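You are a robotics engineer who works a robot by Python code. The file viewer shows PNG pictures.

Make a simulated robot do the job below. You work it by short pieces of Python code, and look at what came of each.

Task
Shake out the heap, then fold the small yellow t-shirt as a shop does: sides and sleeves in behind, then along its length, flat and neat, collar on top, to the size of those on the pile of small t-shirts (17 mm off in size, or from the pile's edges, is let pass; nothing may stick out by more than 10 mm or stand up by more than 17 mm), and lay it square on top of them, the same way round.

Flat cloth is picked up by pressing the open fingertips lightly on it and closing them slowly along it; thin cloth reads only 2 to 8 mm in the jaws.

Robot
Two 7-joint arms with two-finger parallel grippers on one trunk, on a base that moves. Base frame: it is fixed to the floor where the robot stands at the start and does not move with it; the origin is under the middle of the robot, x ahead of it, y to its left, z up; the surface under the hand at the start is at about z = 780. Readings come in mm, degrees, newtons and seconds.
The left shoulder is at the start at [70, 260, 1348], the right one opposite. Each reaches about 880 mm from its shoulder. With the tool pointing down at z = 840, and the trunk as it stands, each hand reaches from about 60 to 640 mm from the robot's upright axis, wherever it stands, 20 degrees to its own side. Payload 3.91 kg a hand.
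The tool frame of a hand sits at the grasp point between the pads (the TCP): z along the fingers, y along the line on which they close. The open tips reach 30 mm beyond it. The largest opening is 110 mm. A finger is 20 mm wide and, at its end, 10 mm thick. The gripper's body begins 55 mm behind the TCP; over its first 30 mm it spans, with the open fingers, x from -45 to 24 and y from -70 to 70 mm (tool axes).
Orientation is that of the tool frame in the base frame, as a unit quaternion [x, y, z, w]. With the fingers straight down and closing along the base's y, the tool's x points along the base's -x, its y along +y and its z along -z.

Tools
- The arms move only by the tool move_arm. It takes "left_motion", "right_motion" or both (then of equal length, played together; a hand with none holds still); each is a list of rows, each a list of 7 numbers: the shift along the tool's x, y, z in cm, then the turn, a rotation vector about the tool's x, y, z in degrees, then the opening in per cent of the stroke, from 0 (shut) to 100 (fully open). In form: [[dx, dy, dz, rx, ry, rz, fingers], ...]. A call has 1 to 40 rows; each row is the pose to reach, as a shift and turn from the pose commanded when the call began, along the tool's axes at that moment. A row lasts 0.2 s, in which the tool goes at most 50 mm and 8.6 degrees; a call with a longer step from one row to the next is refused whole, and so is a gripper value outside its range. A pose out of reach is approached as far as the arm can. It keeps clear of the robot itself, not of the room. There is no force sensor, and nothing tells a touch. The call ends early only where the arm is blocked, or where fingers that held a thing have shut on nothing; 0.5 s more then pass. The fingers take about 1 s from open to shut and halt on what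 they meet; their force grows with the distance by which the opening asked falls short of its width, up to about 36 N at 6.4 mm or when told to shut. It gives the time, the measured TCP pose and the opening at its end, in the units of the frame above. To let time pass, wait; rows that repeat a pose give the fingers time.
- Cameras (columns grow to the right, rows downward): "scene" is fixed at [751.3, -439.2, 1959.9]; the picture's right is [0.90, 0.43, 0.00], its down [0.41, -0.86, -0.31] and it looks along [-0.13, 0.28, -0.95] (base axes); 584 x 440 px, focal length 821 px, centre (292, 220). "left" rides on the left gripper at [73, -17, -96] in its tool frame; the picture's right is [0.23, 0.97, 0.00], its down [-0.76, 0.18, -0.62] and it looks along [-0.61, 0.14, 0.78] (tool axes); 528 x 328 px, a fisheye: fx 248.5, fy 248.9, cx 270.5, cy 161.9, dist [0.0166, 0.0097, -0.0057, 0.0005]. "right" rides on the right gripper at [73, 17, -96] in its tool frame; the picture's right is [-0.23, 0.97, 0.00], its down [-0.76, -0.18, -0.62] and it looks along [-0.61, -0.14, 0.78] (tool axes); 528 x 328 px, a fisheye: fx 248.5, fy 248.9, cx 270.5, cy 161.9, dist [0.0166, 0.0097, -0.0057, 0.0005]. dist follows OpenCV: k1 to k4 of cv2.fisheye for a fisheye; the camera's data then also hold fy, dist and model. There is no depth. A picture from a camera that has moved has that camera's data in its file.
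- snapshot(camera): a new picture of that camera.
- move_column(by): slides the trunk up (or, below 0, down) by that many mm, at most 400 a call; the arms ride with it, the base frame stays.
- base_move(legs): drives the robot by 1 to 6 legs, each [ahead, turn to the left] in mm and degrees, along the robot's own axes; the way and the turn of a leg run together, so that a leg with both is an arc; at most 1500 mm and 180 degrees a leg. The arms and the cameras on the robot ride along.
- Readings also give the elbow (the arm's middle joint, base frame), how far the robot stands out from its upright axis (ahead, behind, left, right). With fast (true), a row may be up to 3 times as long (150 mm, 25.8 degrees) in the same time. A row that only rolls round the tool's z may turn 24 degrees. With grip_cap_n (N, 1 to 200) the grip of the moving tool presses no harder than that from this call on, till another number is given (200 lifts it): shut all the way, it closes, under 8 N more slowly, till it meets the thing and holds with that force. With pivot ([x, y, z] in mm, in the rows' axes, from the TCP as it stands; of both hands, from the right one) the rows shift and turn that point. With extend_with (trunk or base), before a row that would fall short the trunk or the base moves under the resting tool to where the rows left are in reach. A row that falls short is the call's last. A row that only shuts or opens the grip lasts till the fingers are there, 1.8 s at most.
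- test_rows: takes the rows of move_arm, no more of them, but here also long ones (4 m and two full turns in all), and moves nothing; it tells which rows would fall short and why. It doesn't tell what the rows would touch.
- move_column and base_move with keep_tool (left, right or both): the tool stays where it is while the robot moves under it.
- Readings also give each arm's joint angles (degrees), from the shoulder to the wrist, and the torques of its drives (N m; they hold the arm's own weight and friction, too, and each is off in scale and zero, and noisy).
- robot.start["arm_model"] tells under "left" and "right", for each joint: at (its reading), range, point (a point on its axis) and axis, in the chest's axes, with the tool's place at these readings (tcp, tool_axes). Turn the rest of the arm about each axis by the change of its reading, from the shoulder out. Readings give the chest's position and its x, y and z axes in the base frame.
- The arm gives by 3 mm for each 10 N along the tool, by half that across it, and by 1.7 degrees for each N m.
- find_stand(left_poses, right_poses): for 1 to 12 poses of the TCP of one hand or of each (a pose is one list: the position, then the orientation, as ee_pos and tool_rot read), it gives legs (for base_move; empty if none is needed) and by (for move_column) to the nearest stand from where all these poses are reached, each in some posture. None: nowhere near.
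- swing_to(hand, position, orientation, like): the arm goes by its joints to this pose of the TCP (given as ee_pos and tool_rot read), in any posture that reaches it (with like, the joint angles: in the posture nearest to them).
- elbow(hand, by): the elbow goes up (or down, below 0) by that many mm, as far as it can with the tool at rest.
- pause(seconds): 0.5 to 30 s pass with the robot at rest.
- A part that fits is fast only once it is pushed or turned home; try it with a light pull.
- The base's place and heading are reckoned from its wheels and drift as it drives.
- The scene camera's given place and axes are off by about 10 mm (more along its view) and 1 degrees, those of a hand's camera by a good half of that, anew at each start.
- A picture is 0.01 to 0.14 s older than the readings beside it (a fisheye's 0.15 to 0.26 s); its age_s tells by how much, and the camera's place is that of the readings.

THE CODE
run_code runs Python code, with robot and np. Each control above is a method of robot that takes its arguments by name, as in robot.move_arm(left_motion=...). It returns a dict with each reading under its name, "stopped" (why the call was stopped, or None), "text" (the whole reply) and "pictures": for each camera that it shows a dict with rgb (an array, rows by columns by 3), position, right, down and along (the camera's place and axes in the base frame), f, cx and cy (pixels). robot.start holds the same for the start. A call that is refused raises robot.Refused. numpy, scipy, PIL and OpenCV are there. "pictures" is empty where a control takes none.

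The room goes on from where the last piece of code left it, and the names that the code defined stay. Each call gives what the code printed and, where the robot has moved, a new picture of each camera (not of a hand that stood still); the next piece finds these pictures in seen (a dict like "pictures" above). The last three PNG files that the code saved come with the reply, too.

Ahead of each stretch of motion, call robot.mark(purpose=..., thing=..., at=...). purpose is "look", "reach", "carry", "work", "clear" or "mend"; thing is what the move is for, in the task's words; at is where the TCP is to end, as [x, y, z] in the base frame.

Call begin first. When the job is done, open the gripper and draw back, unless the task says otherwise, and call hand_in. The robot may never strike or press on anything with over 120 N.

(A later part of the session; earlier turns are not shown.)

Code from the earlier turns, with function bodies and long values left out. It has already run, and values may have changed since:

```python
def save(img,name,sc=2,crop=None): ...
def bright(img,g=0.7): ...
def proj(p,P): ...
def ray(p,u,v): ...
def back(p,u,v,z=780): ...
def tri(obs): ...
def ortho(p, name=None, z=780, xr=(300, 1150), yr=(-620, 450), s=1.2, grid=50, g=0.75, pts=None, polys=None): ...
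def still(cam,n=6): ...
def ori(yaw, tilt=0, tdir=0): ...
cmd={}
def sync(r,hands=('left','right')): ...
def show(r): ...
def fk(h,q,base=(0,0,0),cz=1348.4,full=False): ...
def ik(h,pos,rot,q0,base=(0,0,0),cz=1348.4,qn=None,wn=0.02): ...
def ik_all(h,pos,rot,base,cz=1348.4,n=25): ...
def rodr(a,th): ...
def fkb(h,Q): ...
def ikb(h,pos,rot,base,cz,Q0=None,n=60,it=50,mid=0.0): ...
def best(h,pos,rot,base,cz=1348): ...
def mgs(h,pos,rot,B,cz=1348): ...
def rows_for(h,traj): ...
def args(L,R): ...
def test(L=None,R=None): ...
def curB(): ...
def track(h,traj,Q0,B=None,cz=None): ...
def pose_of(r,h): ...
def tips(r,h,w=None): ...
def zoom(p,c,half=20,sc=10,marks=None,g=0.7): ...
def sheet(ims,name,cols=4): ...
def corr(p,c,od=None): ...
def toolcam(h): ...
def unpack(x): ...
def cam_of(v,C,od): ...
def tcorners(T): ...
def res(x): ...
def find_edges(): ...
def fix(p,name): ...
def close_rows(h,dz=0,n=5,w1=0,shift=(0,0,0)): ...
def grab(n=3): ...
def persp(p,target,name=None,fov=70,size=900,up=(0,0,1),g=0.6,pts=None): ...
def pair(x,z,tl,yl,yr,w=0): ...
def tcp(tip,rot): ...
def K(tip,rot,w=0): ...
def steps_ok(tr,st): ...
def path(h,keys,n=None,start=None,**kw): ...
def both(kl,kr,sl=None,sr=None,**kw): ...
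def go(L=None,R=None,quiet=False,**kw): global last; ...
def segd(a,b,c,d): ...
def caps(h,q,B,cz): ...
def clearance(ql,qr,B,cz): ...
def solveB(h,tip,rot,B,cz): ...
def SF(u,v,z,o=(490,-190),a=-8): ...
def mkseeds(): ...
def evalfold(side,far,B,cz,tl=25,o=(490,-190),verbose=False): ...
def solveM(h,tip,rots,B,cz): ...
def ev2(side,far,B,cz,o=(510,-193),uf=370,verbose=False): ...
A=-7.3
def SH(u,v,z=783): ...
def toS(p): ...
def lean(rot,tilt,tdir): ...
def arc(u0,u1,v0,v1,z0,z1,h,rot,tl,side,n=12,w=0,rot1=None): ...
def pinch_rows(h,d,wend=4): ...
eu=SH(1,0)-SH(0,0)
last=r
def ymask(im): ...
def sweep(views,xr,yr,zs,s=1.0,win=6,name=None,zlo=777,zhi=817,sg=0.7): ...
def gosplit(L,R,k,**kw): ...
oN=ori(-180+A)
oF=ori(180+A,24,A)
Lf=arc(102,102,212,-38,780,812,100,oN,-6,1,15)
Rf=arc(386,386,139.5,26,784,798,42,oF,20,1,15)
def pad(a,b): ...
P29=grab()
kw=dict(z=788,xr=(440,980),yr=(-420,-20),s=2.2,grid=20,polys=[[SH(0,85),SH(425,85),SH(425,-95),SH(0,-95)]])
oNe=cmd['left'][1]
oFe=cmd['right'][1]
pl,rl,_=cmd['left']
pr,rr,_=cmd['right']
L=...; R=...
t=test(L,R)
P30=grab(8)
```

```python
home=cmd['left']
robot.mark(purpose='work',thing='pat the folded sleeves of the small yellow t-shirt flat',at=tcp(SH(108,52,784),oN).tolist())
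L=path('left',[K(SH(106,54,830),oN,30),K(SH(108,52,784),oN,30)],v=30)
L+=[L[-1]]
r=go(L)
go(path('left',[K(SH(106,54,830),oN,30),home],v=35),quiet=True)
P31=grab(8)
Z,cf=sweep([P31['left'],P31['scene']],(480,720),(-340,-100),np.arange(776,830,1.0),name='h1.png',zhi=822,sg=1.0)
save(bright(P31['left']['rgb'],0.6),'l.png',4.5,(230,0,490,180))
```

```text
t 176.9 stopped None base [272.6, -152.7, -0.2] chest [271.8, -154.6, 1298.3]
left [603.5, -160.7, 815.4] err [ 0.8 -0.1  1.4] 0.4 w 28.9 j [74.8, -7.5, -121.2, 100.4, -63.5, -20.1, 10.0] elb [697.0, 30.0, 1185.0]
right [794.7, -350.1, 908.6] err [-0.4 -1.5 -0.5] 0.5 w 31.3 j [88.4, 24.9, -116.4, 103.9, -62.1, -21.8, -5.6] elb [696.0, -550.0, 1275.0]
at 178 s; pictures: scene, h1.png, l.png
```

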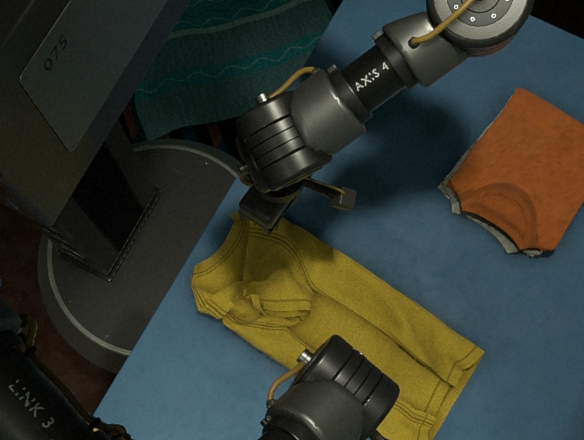

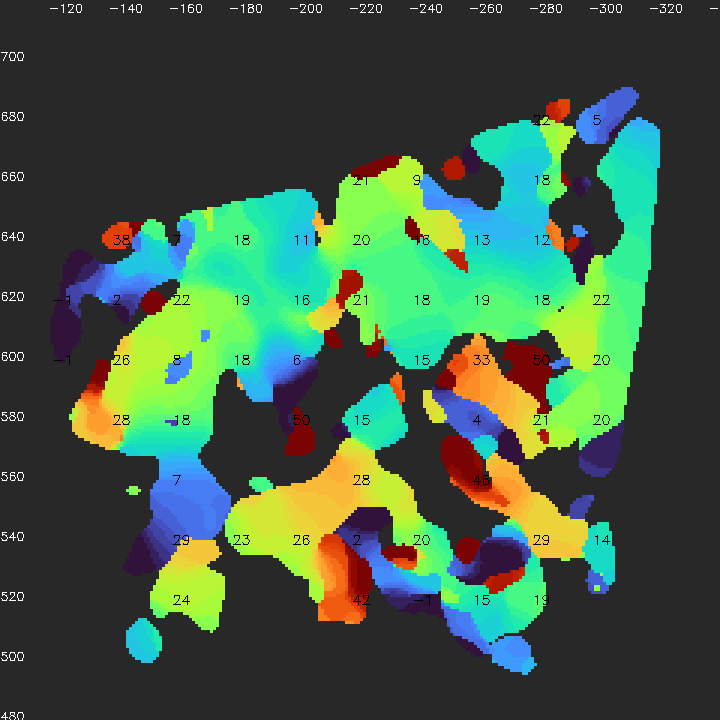

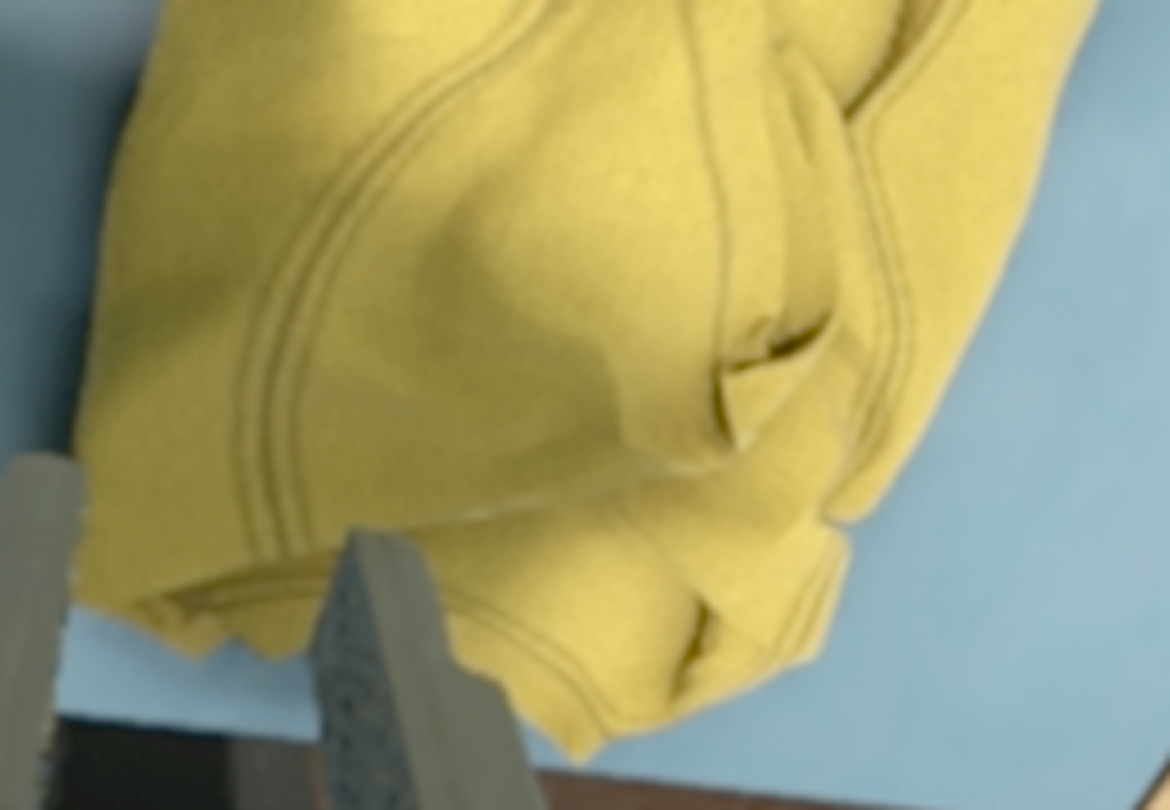

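```python
oL=ori(-90+A); oR=ori(90+A)
def dn(h,u,v,z,o,w): return K(SH(u,v,z),o,w)
L,R=both([dn('l',88,78,850,oL,64),dn('l',88,76,828,oL,64)],[K(SH(200,-100,870),ori(130),40),dn('r',92,-70,850,oR,36),dn('r',92,-68,828,oR,36)])
def pat(L,R,kl,kr):
    a,b=both([kl],[kr],sl=L[-1],sr=R[-1],v=28); return L+a,R+b
L,R=pat(L,R,dn('l',88,76,784.5,oL,64),dn('r',92,-68,787,oR,36))
L2,R2=both([dn('l',95,76,822,oL,64),dn('l',200,76,822,oL,70),dn('l',208,76,784,oL,70)],[dn('r',98,-70,824,oR,40),dn('r',200,-82,822,oR,70),dn('r',208,-82,784,oR,70)],sl=L[-1],sr=R[-1],v=30)
L3,R3=both([dn('l',214,76,818,oL,70),dn('l',322,72,818,oL,60),dn('l',328,72,784,oL,60)],[dn('r',214,-82,818,oR,70),dn('r',322,-83,818,oR,60),dn('r',328,-83,784,oR,60)],sl=L2[-1],sr=R2[-1],v=30)
L4,R4=both([dn('l',334,72,820,oL,58),dn('l',405,66,845,oL,40)],[dn('r',334,-83,820,oR,58),dn('r',405,-78,845,oR,40)],sl=L3[-1],sr=R3[-1],v=30)
print(len(L),len(L2),len(L3),len(L4))
t=test(L+L2[1::2]+L3[1::2]+L4[1::2],R+R2[1::2]+R3[1::2]+R4[1::2])
B,cz=curB()
wl,ml,ll=track('left',L+L2+L3+L4,last['left_joint angles']);wr,mr,lr=track('right',R+R2+R3+R4,last['right_joint angles'])
print(wl,ml,wr,mr,[round(clearance(a[0][0],b[0][0],B,cz)) for a,b in zip(ll,lr)])
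```

```text
19 8 8 6
every row is in reach
[9.63218219] [1.] [4.81592309e-09] [6.86994295] [135, 124, 114, 106, 98, 89, 80, 73, 65, 50, 36, 24, 14, 7, 2, 0, 1, 4, 6, 4, 4, 13, 27, 37, 42, 42, 42, 42, 42, 42, 41, 40, 39, 39, 38, 38, 38, 34, 25, 22, 26]
at 178 s; pictures: scene
```

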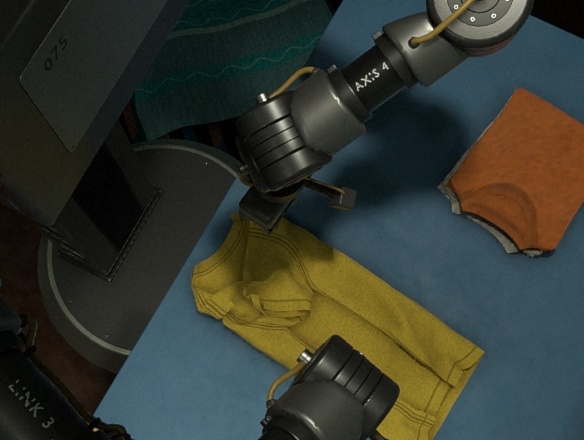

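```python
oL=lean(ori(-90+A),9,A-90); oR=lean(ori(90+A),9,A+90)
L,R=both([dn('l',88,80,850,oL,64),dn('l',88,76,828,oL,64)],[K(SH(200,-110,870),ori(130),40),dn('r',92,-76,850,oR,36),dn('r',92,-68,828,oR,36)])
L,R=pat(L,R,dn('l',88,75,785.5,oL,64),dn('r',92,-68,788,oR,36))
L2,R2=both([dn('l',95,76,822,oL,64),dn('l',200,76,822,oL,70),dn('l',208,75,785,oL,70)],[dn('r',98,-70,824,oR,40),dn('r',200,-82,822,oR,70),dn('r',208,-81,785,oR,70)],sl=L[-1],sr=R[-1],v=30)
L3,R3=both([dn('l',214,76,818,oL,70),dn('l',322,72,818,oL,60),dn('l',328,71,785,oL,60)],[dn('r',214,-82,818,oR,70),dn('r',322,-83,818,oR,60),dn('r',328,-82,785,oR,60)],sl=L2[-1],sr=R2[-1],v=30)
oLh=lean(oL,6,A); oRh=lean(oR,6,A)
L4,R4=both([dn('l',334,72,820,oL,58),dn('l',400,66,845,oLh,40)],[dn('r',334,-83,820,oR,58),dn('r',400,-78,845,oRh,40)],sl=L3[-1],sr=R3[-1],v=30)
t=test(L+L2[1::2]+L3[1::2]+L4[1::2]+[dn('l',411,66,781,oL,40)],R+R2[1::2]+R3[1::2]+R4[1::2]+[dn('r',411,-78,781,oR,40)])
wl,ml,ll=track('left',L+L2+L3+L4,last['left_joint angles']);wr,mr,lr=track('right',R+R2+R3+R4,last['right_joint angles'])
print(wl,ml,wr,mr,[round(clearance(a[0][0],b[0][0],B,cz)) for a,b in zip(ll,lr)])
if 'fall short' not in t['text']:
    robot.mark(purpose='work',thing='pat the side folds of the small yellow t-shirt flat',at=L3[-1][0].tolist())
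    go(L,R); go(L2,R2); go(L3,R3)
    robot.mark(purpose='reach',thing='hem of the small yellow t-shirt',at=L4[-1][0].tolist())
    go(L4,R4)
    P32=grab(6)
    ortho(P32['scene'],'s.png',**kw);ortho(P32['right'],'r.png',**kw);ortho(P32['left'],'l.png',**kw);
```

```text
left hand would fall short: row 30 (row 30: joint 2, 3 at its end (1 is at the shoulder); short by 18.0 mm and 1.0 degrees; the last pose is in reach with the trunk moved by -150.0 mm; with extend_with the robot looks for a place from which the rows are in reach)
[2.08430176e-07] [12.60013851] [2.73921287e-09] [10.31306715] [136, 128, 121, 116, 108, 101, 95, 93, 92, 95, 99, 100, 96, 91, 83, 74, 74, 74, 73, 74, 76, 80, 85, 88, 88, 87, 86, 87, 89, 89, 89, 87, 86, 84, 83, 84, 86, 84, 78, 74]
at 178 s; pictures: scene
```

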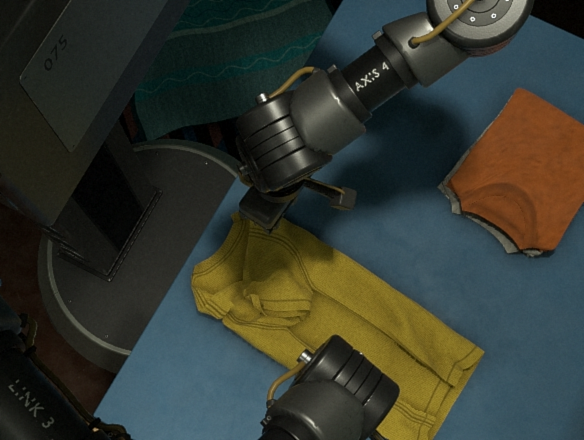

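```python
robot.mark(purpose='reach',thing='side folds of the small yellow t-shirt',at=[580,-135,860])
r=robot.base_move(legs=[[0,-8]]); last=r; sync(r); show(r)
L,R=both([dn('l',88,80,850,oL,64),dn('l',88,76,828,oL,64)],[K(SH(200,-130,870),ori(125),40),dn('r',92,-76,850,oR,36),dn('r',92,-68,828,oR,36)])
L,R=pat(L,R,dn('l',88,75,785.5,oL,64),dn('r',92,-68,788,oR,36))
t=test(L+L2[1::2]+L3[1::2]+L4[1::2]+[dn('l',411,66,781,oL,40)],R+R2[1::2]+R3[1::2]+R4[1::2]+[dn('r',411,-78,781,oR,40)])
B,cz=curB()
wl,ml,ll=track('left',L+L2+L3+L4,last['left_joint angles']);wr,mr,lr=track('right',R+R2+R3+R4,last['right_joint angles'])
print(wl,ml,wr,mr,min([round(clearance(a[0][0],b[0][0],B,cz)) for a,b in zip(ll,lr)]))
if 'fall short' not in t['text']:
    robot.mark(purpose='work',thing='pat the side folds of the small yellow t-shirt flat',at=L3[-1][0].tolist())
    go(L,R); go(L2,R2); go(L3,R3)
    robot.mark(purpose='reach',thing='hem of the small yellow t-shirt',at=L4[-1][0].tolist())
    go(L4,R4)
    P32=grab(6)
    ortho(P32['scene'],'s.png',**kw);ortho(P32['right'],'r.png',**kw);ortho(P32['left'],'l.png',**kw);
```

```text
t 180.1 stopped None base [271.5, -154.0, -8.3] chest [272.6, -153.7, 1298.8]
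left [577.2, -182.5, 914.2] err [0. 0. 0.] 0.0 w 31.9 j [85.8, -6.5, -114.0, 120.2, -71.5, -15.1, 27.8] elb [735.0, -31.0, 1259.0]
right [762.3, -420.8, 908.6] err [0. 0. 0.] 0.0 w 31.3 j [88.4, 24.7, -116.4, 103.7, -62.3, -21.7, -5.5] elb [636.0, -604.0, 1275.0]
every row is in reach
[1.42251783e-09] [12.67174521] [1.35420929e-09] [12.48692215] 73
t 185.1 stopped None base [271.5, -154.0, -8.3] chest [272.2, -154.5, 1298.8]
left [586.5, -130.4, 815.7] err [0.1 0.2 0.6] 0.4 w 65.0 j [69.7, 11.5, -118.2, 116.4, -58.9, -34.1, 99.3] elb [730.0, 91.0, 1154.0]
right [570.7, -283.1, 818.6] err [-0.3 -0.8  1. ] 0.1 w 36.3 j [66.6, 16.3, -112.2, 116.8, -63.4, -33.8, 93.6] elb [626.0, -548.0, 1141.0]
t 187.2 stopped None base [271.5, -154.0, -8.3] chest [271.7, -154.4, 1299.5]
left [705.6, -146.1, 815.5] err [ 0.2 -0.2  0.9] 0.1 w 70.0 j [73.8, 13.7, -114.4, 96.9, -54.3, -17.7, 80.3] elb [740.0, 103.0, 1183.0]
right [684.2, -309.9, 816.1] err [-0.2  0.   1.5] 0.1 w 70.3 j [70.7, 18.6, -108.6, 97.7, -58.4, -19.0, 73.8] elb [631.0, -563.1, 1169.0]
t 189.5 stopped None base [271.5, -154.0, -8.3] chest [272.2, -154.6, 1298.7]
left [824.2, -165.7, 815.8] err [ 0.2 -0.6  1.2] 0.1 w 59.8 j [76.5, 7.1, -115.4, 68.7, -52.0, 0.7, 64.7] elb [743.0, 59.0, 1197.0]
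right [803.2, -326.9, 814.9] err [-0.1 -0.7  0.3] 0.3 w 59.2 j [73.7, 11.4, -108.5, 68.5, -56.6, -2.0, 56.5] elb [653.0, -519.0, 1183.0]
t 191.0 stopped None base [271.5, -154.0, -8.3] chest [272.3, -154.6, 1299.0]
left [891.9, -179.7, 875.6] err [ 0.2 -0.9  1.1] 0.2 w 39.9 j [82.1, 4.9, -113.6, 61.6, -54.0, 3.2, 60.6] elb [749.0, 43.0, 1234.0]
right [872.2, -331.2, 874.4] err [ 0.  -0.2 -0.1] 0.1 w 40.4 j [80.1, 8.6, -108.4, 61.6, -57.2, 1.1, 53.4] elb [668.0, -502.0, 1224.0]
at 191 s; pictures: scene, right, left, s.png, r.png, l.png
```

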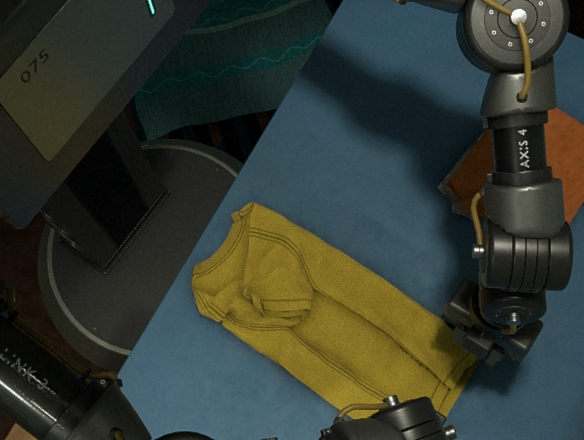

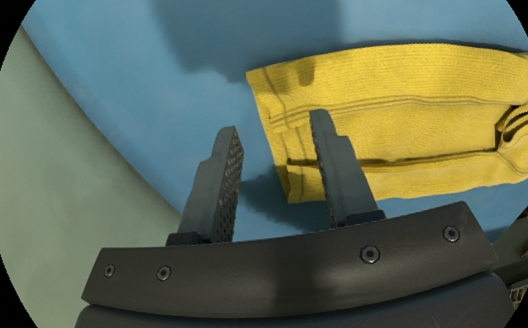

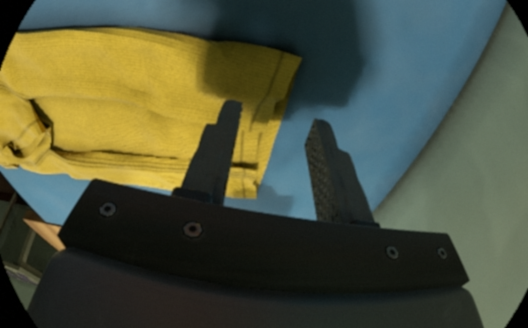

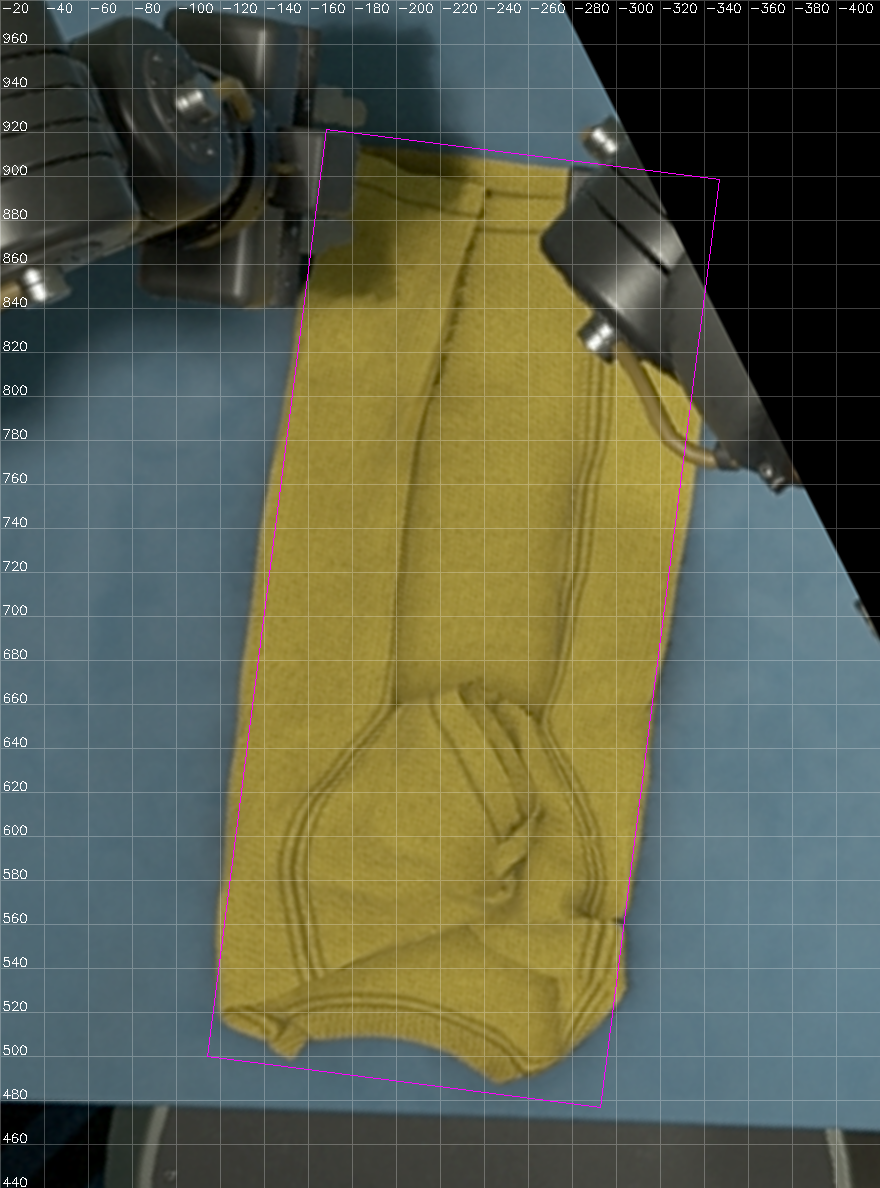

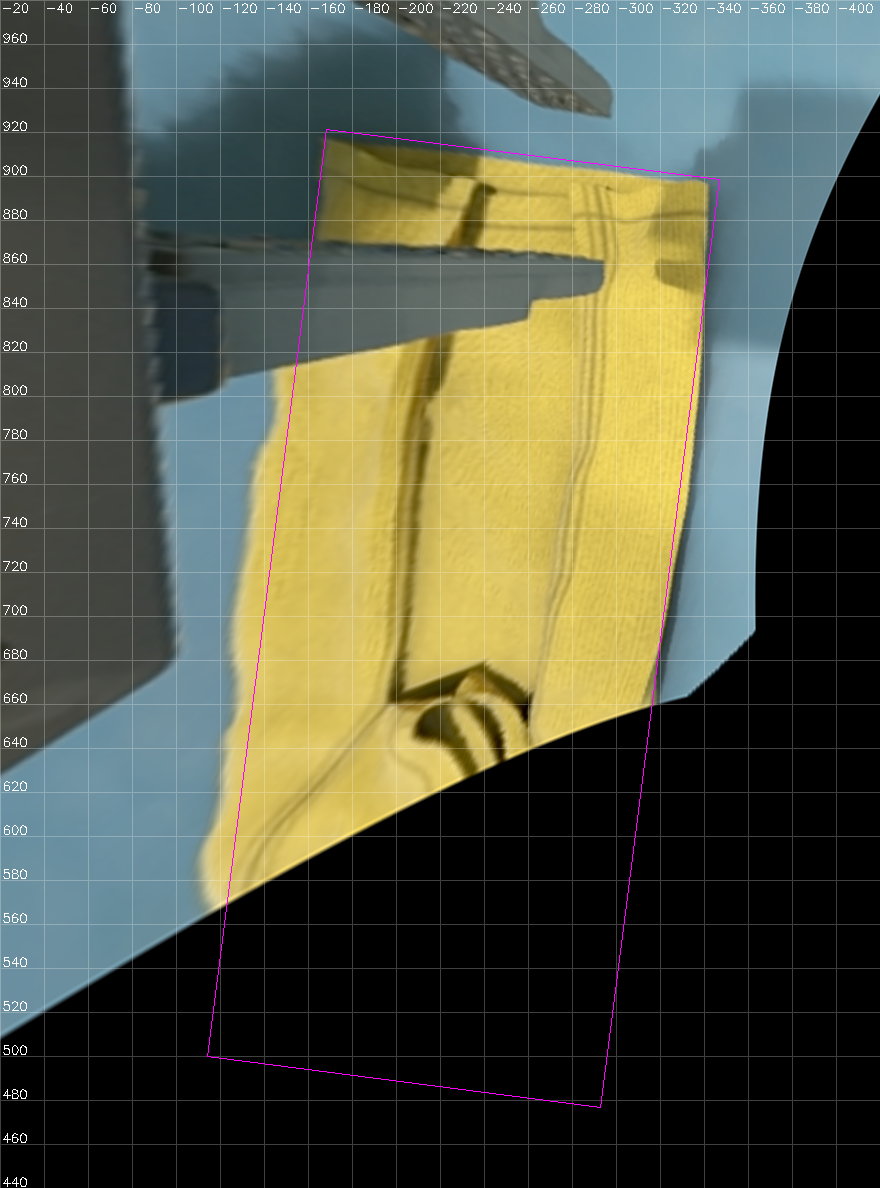

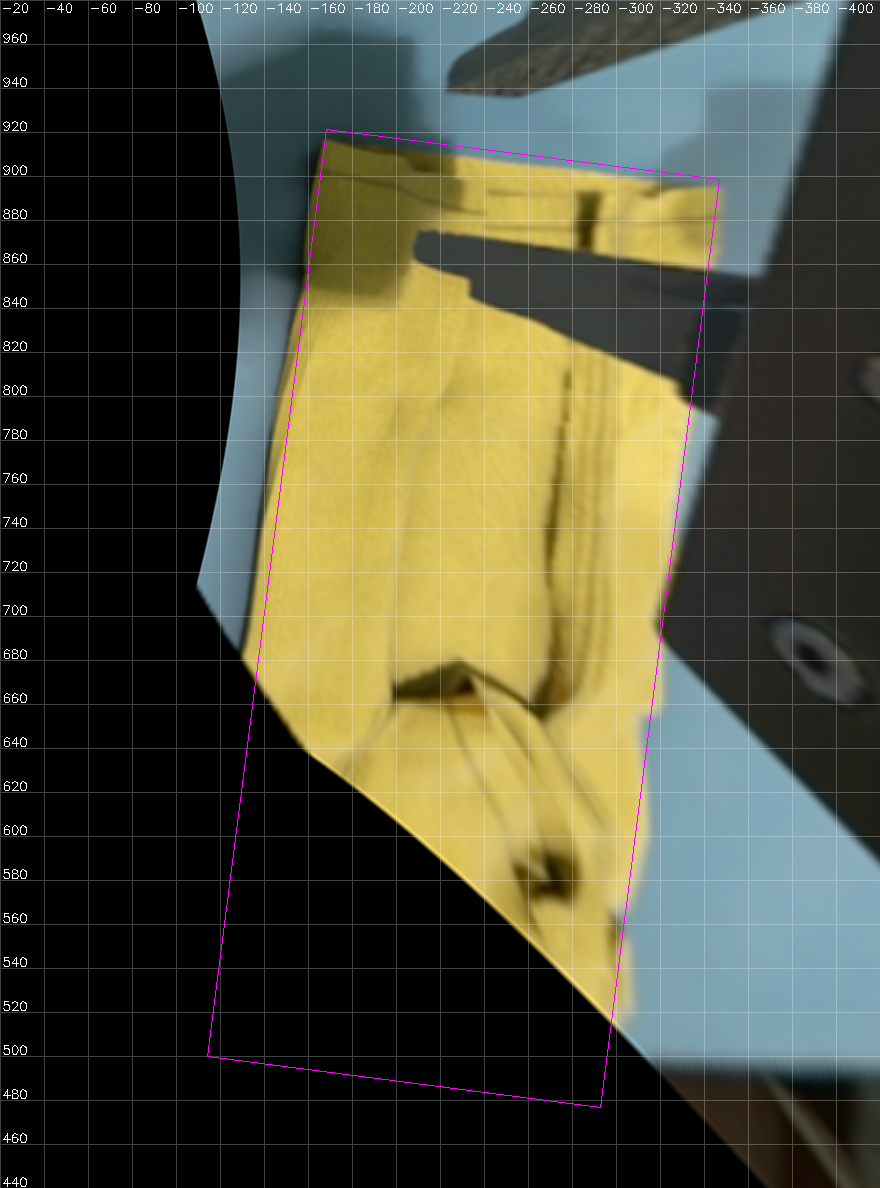

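```python
def oLR(t,s=9): return lean(lean(ori(-90+A),s,A-90),t,A),lean(lean(ori(90+A),s,A+90),t,A)
def lenarc(u0,u1,z0,z1,h,n,vl,vr,t0,t1):
    L=[];R=[]
    for i in range(1,n+1):
        s=i/n; s=s*s*(3-2*s)*0.5+s*0.5; th=np.pi*s
        u=u0+(u1-u0)*(1-np.cos(th))/2; z=z0+(z1-z0)*s+h*np.sin(th); a,b=oLR(t0+(t1-t0)*s)
        L.append(K(SH(u,vl,z),a,0));R.append(K(SH(u,vr-2*np.sin(th/2),z),b,0))
    return L,R
a,b=oLR(-4)
L,R=both([dn('l',410,67,812,a,40),dn('l',411,68,782,a,40)],[dn('r',411,-75,812,b,40),dn('r',412,-75,782,b,40)],v=25)
Lf,Rf=lenarc(394,70,782,812,142,20,68,-75,-4,22)
print(steps_ok(Lf[1:],Lf[0]))
t=test(L+Lf,R+Rf)
wl,ml,ll=track('left',L+Lf,last['left_joint angles']);wr,mr,lr=track('right',R+Rf,last['right_joint angles'])
print(wl,ml,wr,mr,min([round(clearance(a_[0][0],b_[0][0],B,cz)) for a_,b_ in zip(ll,lr)]),np.round(ll[len(L)-1][0]),np.round(ll[-1][0]),np.round(lr[-1][0]))
if 'fall short' not in t['text']: go(L,R)
```

```text
True
left hand would fall short: row 23, 24 (row 23: the arm would meet the other arm; short by 4.0 mm and 0.0 degrees; another posture of the arm reaches the last pose; with extend_with the robot looks for a place from which the rows are in reach)
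[0.01430993] [1.] [264.12108814] [1.] 41 [[  71.  -14. -142.   17.  -46.   44.   57.]] [[  74.  -19. -141.  128.  -83.  -57.  159.]] [[ 58. -22. -74.   3. -83. -31.  24.]]
at 191 s; pictures: scene
```

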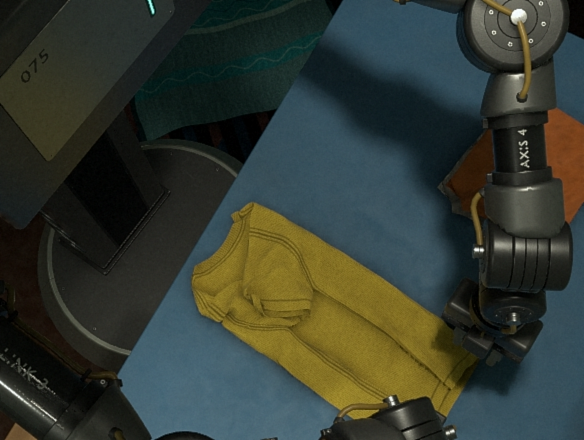

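```python
def lenarc(u0,u1,z0,z1,h,n,vl,vr,t0,t1,s1=14):
    L=[];R=[]
    for i in range(1,n+1):
        s=i/n; s=s*s*(3-2*s)*0.5+s*0.5; th=np.pi*s
        u=u0+(u1-u0)*(1-np.cos(th))/2; z=z0+(z1-z0)*s+h*np.sin(th); a,b=oLR(t0+(t1-t0)*s,9+(s1-9)*s)
        L.append(K(SH(u,vl,z),a,0));R.append(K(SH(u,vr-2*np.sin(th/2),z),b,0))
    return L,R
r=robot.move_column(by=-30); last=r
for h in cmd: cmd[h]=(cmd[h][0]+[0,0,-30],)+cmd[h][1:]
B,cz=curB()
a,b=oLR(-3)
L,R=both([dn('l',410,67,803,a,40),dn('l',411,68,782,a,40)],[dn('r',411,-75,803,b,40),dn('r',412,-75,782,b,40)],v=20)
Lf,Rf=lenarc(394,70,782,812,142,20,68,-75,-3,10,13)
t=test(L+Lf,R+Rf)
wl,ml,ll=track('left',L+Lf,last['left_joint angles']);wr,mr,lr=track('right',R+Rf,last['right_joint angles'])
print(wl,ml,wr,mr,min([round(clearance(a_[0][0],b_[0][0],B,cz)) for a_,b_ in zip(ll,lr)]),np.round(ll[len(L)-1][0]),np.round(ll[-1][0]),np.round(lr[-1][0]))
if 'fall short' not in t['text']: go(L,R)
```

```text
every row is in reach
[1.74865275e-05] [4.64538949] [0.00019348] [1.] 66 [[  77.   -8. -126.   30.  -55.   30.   51.]] [[  70.    7. -115.  132.  -78.  -48.  124.]] [[  66.   15. -109.  135.  -81.  -49.  115.]]
t 193.3 stopped None base [271.5, -154.0, -8.3] chest [272.2, -154.4, 1268.4]
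left [907.3, -179.7, 813.9] err [-0.1 -0.9  2.3] 0.1 w 39.9 j [77.3, -7.6, -125.3, 30.4, -55.0, 29.1, 51.0] elb [723.0, -32.9, 1169.0]
right [888.7, -330.5, 813.0] err [-0.4 -0.4  1.4] 0.4 w 40.4 j [76.1, -6.4, -121.2, 26.7, -58.8, 27.8, 42.3] elb [669.0, -405.0, 1163.0]
at 193 s; pictures: scene, right, left
```

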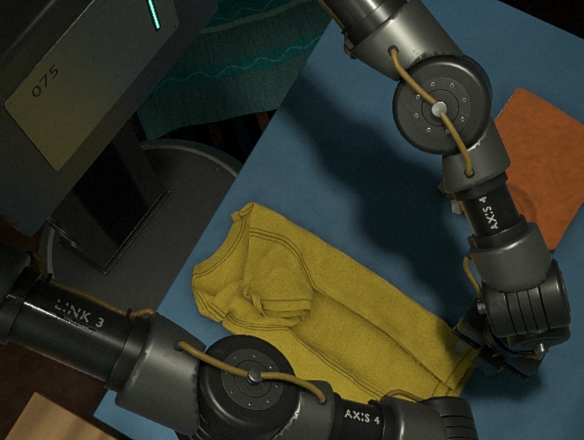

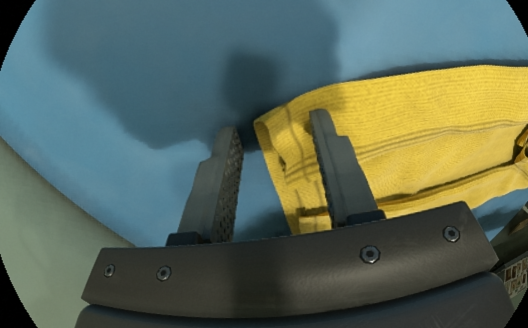

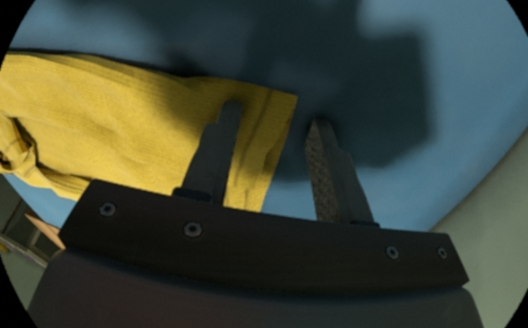

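```python
import inspect
for h in ('left','right'):
    print(h, np.round(cmd[h][0],1), np.round(toS(cmd[h][0]),1), cmd[h][2])
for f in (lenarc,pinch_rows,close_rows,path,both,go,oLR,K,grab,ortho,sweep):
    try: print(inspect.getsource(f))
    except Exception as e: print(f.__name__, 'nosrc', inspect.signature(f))
print(len(Lf),len(Rf))
print(np.round(np.array(Lf),1))
```

```text
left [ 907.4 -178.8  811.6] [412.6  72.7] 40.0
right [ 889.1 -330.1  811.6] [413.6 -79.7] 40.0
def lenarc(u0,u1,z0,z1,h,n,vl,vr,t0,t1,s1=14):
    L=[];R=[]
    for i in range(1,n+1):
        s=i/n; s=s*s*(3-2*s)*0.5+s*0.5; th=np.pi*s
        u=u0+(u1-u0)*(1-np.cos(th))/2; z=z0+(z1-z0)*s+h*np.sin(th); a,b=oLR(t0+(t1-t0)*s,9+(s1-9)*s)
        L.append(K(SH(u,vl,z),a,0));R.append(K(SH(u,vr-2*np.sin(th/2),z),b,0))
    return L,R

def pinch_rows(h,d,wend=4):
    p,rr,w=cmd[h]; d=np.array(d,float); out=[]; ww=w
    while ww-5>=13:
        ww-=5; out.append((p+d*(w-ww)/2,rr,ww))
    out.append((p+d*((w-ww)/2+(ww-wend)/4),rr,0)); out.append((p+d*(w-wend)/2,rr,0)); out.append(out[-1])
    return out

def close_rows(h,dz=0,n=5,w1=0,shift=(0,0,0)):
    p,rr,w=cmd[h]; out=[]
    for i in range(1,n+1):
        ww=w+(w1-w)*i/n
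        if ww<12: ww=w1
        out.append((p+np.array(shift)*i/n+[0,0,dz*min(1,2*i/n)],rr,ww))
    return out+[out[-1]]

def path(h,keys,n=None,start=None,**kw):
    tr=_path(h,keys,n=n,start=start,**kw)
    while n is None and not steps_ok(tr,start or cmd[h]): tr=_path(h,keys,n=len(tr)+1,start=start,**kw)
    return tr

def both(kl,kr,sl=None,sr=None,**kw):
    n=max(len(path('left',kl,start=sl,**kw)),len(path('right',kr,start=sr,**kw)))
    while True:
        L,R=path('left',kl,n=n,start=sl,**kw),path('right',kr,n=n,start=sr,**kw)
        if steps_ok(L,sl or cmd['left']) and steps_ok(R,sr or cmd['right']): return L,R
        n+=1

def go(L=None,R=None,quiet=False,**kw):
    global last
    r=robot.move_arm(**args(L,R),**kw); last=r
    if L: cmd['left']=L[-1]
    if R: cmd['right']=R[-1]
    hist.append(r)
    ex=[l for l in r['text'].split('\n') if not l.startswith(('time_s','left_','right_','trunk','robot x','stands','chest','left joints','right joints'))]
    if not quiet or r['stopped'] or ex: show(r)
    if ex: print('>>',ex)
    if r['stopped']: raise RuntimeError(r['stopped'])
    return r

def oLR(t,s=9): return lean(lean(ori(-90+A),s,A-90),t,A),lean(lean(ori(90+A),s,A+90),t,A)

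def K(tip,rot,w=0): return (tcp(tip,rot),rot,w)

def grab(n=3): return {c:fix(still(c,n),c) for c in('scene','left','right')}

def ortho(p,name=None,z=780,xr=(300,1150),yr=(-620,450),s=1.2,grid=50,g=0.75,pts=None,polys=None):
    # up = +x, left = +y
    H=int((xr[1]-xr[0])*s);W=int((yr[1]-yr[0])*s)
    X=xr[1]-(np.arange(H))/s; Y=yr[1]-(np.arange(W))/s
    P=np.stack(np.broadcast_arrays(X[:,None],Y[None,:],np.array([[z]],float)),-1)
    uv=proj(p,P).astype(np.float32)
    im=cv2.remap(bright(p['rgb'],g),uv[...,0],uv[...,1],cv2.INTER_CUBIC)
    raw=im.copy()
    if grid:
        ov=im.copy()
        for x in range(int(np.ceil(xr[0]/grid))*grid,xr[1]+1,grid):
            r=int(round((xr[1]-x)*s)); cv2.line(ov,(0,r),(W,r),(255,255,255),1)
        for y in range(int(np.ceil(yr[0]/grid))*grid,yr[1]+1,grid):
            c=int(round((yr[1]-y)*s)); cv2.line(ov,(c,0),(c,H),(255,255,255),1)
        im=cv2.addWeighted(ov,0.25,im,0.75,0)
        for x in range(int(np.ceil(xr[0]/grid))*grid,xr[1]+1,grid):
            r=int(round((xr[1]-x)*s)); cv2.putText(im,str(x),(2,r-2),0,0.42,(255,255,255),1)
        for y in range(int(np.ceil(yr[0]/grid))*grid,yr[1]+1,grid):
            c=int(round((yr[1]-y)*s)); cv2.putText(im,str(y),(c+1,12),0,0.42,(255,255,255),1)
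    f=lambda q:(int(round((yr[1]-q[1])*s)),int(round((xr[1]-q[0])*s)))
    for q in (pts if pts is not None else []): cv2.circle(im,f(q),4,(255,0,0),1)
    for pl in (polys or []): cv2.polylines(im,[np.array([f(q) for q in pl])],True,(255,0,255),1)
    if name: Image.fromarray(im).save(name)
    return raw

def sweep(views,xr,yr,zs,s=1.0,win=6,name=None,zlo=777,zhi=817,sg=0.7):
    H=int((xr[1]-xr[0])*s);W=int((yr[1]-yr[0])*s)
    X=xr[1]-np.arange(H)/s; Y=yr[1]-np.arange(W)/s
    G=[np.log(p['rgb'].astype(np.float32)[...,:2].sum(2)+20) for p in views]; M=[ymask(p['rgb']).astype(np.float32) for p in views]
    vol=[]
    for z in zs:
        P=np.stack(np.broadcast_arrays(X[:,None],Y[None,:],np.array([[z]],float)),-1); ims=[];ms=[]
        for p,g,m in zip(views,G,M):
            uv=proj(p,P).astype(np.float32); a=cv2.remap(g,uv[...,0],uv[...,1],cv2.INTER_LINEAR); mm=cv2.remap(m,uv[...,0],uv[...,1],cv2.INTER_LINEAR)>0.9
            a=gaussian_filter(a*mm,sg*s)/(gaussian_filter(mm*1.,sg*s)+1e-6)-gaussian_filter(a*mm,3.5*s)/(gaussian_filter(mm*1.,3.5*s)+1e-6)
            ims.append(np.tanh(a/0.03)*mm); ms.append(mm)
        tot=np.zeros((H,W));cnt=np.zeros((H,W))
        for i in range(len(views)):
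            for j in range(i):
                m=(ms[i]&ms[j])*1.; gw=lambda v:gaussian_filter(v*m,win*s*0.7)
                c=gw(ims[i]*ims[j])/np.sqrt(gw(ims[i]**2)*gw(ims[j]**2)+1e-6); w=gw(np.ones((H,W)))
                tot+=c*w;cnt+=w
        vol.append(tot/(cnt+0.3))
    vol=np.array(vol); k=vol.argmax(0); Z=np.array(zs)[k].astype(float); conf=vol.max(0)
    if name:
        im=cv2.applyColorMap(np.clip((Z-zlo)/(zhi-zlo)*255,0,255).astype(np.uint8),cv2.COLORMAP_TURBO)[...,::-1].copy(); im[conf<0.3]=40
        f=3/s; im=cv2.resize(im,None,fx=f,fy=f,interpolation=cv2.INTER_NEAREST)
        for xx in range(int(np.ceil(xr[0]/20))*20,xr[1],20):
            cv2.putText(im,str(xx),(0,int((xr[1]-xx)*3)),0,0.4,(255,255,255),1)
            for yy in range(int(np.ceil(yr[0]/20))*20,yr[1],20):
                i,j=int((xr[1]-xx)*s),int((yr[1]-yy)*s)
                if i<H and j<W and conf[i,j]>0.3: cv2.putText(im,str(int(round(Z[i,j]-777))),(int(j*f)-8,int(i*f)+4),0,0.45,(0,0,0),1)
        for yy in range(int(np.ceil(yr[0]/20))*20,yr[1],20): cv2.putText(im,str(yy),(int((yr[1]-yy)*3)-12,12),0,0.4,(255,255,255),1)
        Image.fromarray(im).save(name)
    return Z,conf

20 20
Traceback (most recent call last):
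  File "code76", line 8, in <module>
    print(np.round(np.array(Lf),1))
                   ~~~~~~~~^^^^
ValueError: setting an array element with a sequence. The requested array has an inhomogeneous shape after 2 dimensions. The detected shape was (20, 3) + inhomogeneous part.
at 193 s; pictures: none, as the robot has not moved
```

```python
robot.mark(purpose='work',thing='hem of the yellow t-shirt (pinch for the lengthwise fold)',at=[float(x) for x in np.round(tcp(SH(394,68,782),oLR(-3)[0]))])
r=go(*pad(pinch_rows('left',-eu),pinch_rows('right',-eu)))
```

```text
t 195.1 stopped None base [271.6, -154.0, -8.3] chest [271.6, -154.4, 1268.3]
left [890.1, -177.5, 814.2] err [ 0.5 -1.   2.6] 0.6 w 2.2 j [78.4, -2.2, -118.5, 42.9, -56.0, 19.1, 53.5] elb [735.0, -1.0, 1178.0]
right [871.2, -328.5, 813.6] err [-0.  -0.7  2. ] 0.4 w 4.3 j [76.8, -0.2, -112.8, 40.2, -60.4, 16.7, 45.3] elb [670.0, -445.0, 1170.0]
at 195 s; pictures: scene, right, left
```

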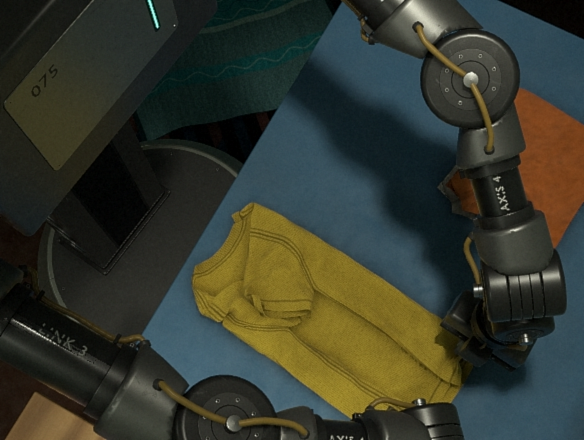

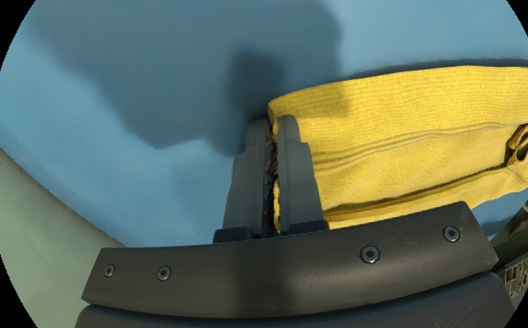

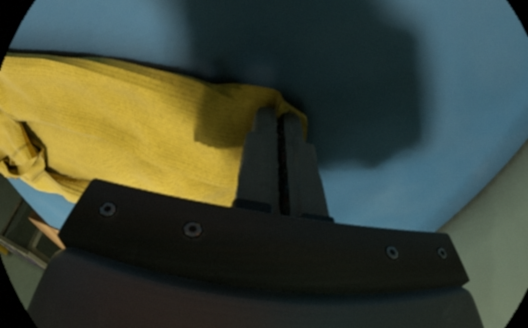

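```python
P=grab(3)
save(bright(P['left']['rgb'],0.55),'a.png',4,(170,50,390,220))
save(bright(P['right']['rgb'],0.8),'b.png',4,(170,50,390,240))
save(bright(P['scene']['rgb'],0.6),'c.png',4,(330,270,520,440))
```

```text
at 195 s; pictures: a.png, b.png, c.png
```

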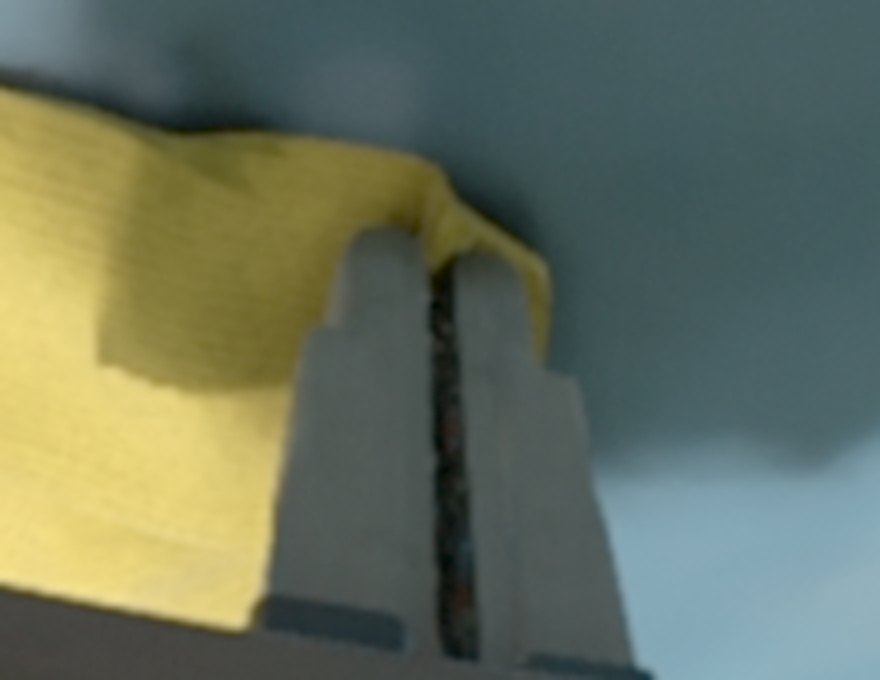

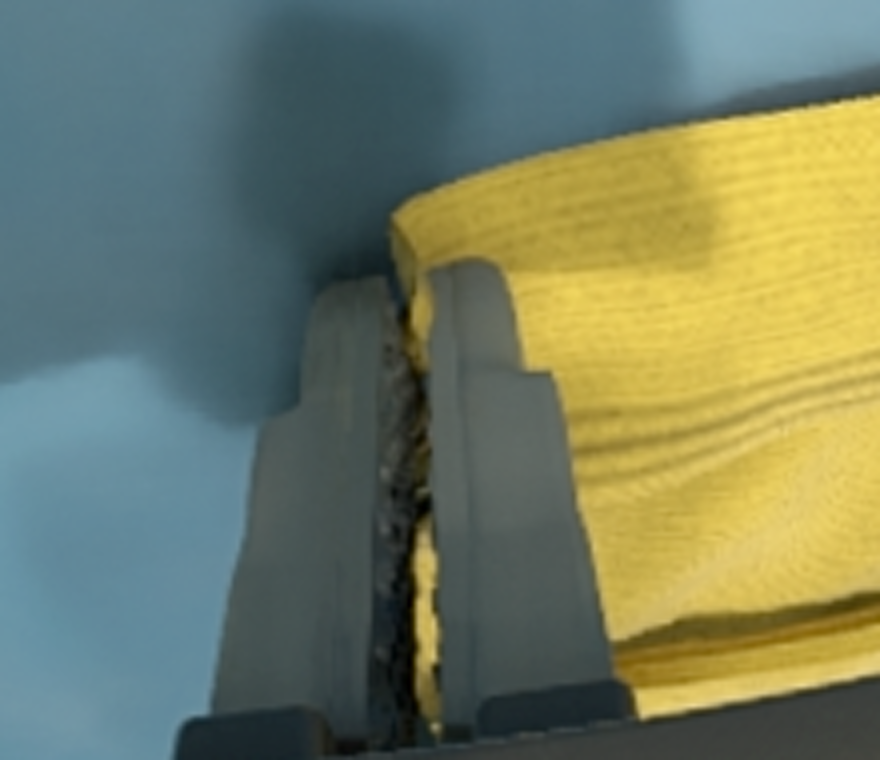

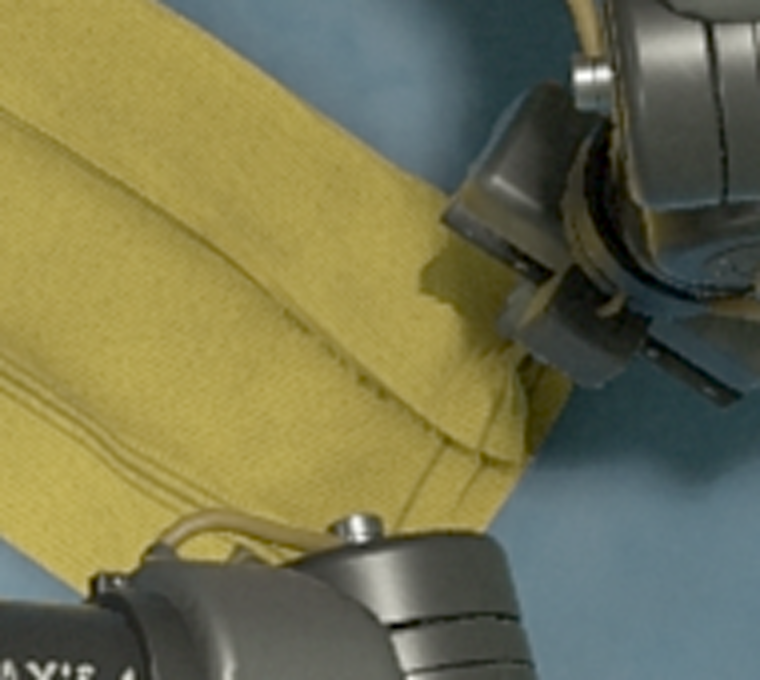

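```python
for k in Lf: print(np.round(toS(k[0]+k[1].apply([0,0,30]))), round(k[0][2]-30))
robot.mark(purpose='work',thing='yellow t-shirt: fold hem up to the shoulders',at=[float(x) for x in np.round(Lf[-1][0])])
r=go(Lf[:6],Rf[:6])
P=grab(3)
save(bright(P['left']['rgb'],0.55),'a.png',2)
save(bright(P['right']['rgb'],0.8),'b.png',2)
save(bright(P['scene']['rgb'],0.6),'c.png',3,(180,190,520,440))
```

```text
[393.  68.] 795
[391.  68.] 812
[385.  68.] 831
[376.  68.] 851
[362.  68.] 872
[344.  68.] 892
[321.  68.] 910
[294.  68.] 924
[264.  68.] 934
[232.  68.] 938
[200.  68.] 937
[170.  68.] 931
[143.  68.] 921
[120.  68.] 906
[102.  68.] 890
[88. 68.] 872
[79. 68.] 854
[73. 68.] 837
[71. 68.] 823
[70. 68.] 811
t 197.5 stopped None base [271.5, -154.0, -8.3] chest [272.7, -154.6, 1268.7]
left [838.0, -170.7, 923.5] err [-1.  -1.2  1.3] 0.2 w 2.2 j [89.3, 11.4, -107.2, 81.3, -63.2, 4.5, 71.8] elb [758.0, 84.0, 1255.0]
right [818.4, -323.0, 922.5] err [-1.  -0.5  0.3] 0.4 w 4.0 j [86.5, 14.8, -101.8, 80.8, -67.9, 2.7, 65.5] elb [663.0, -542.0, 1240.0]
at 197 s; pictures: scene, right, left, a.png, b.png, c.png
```

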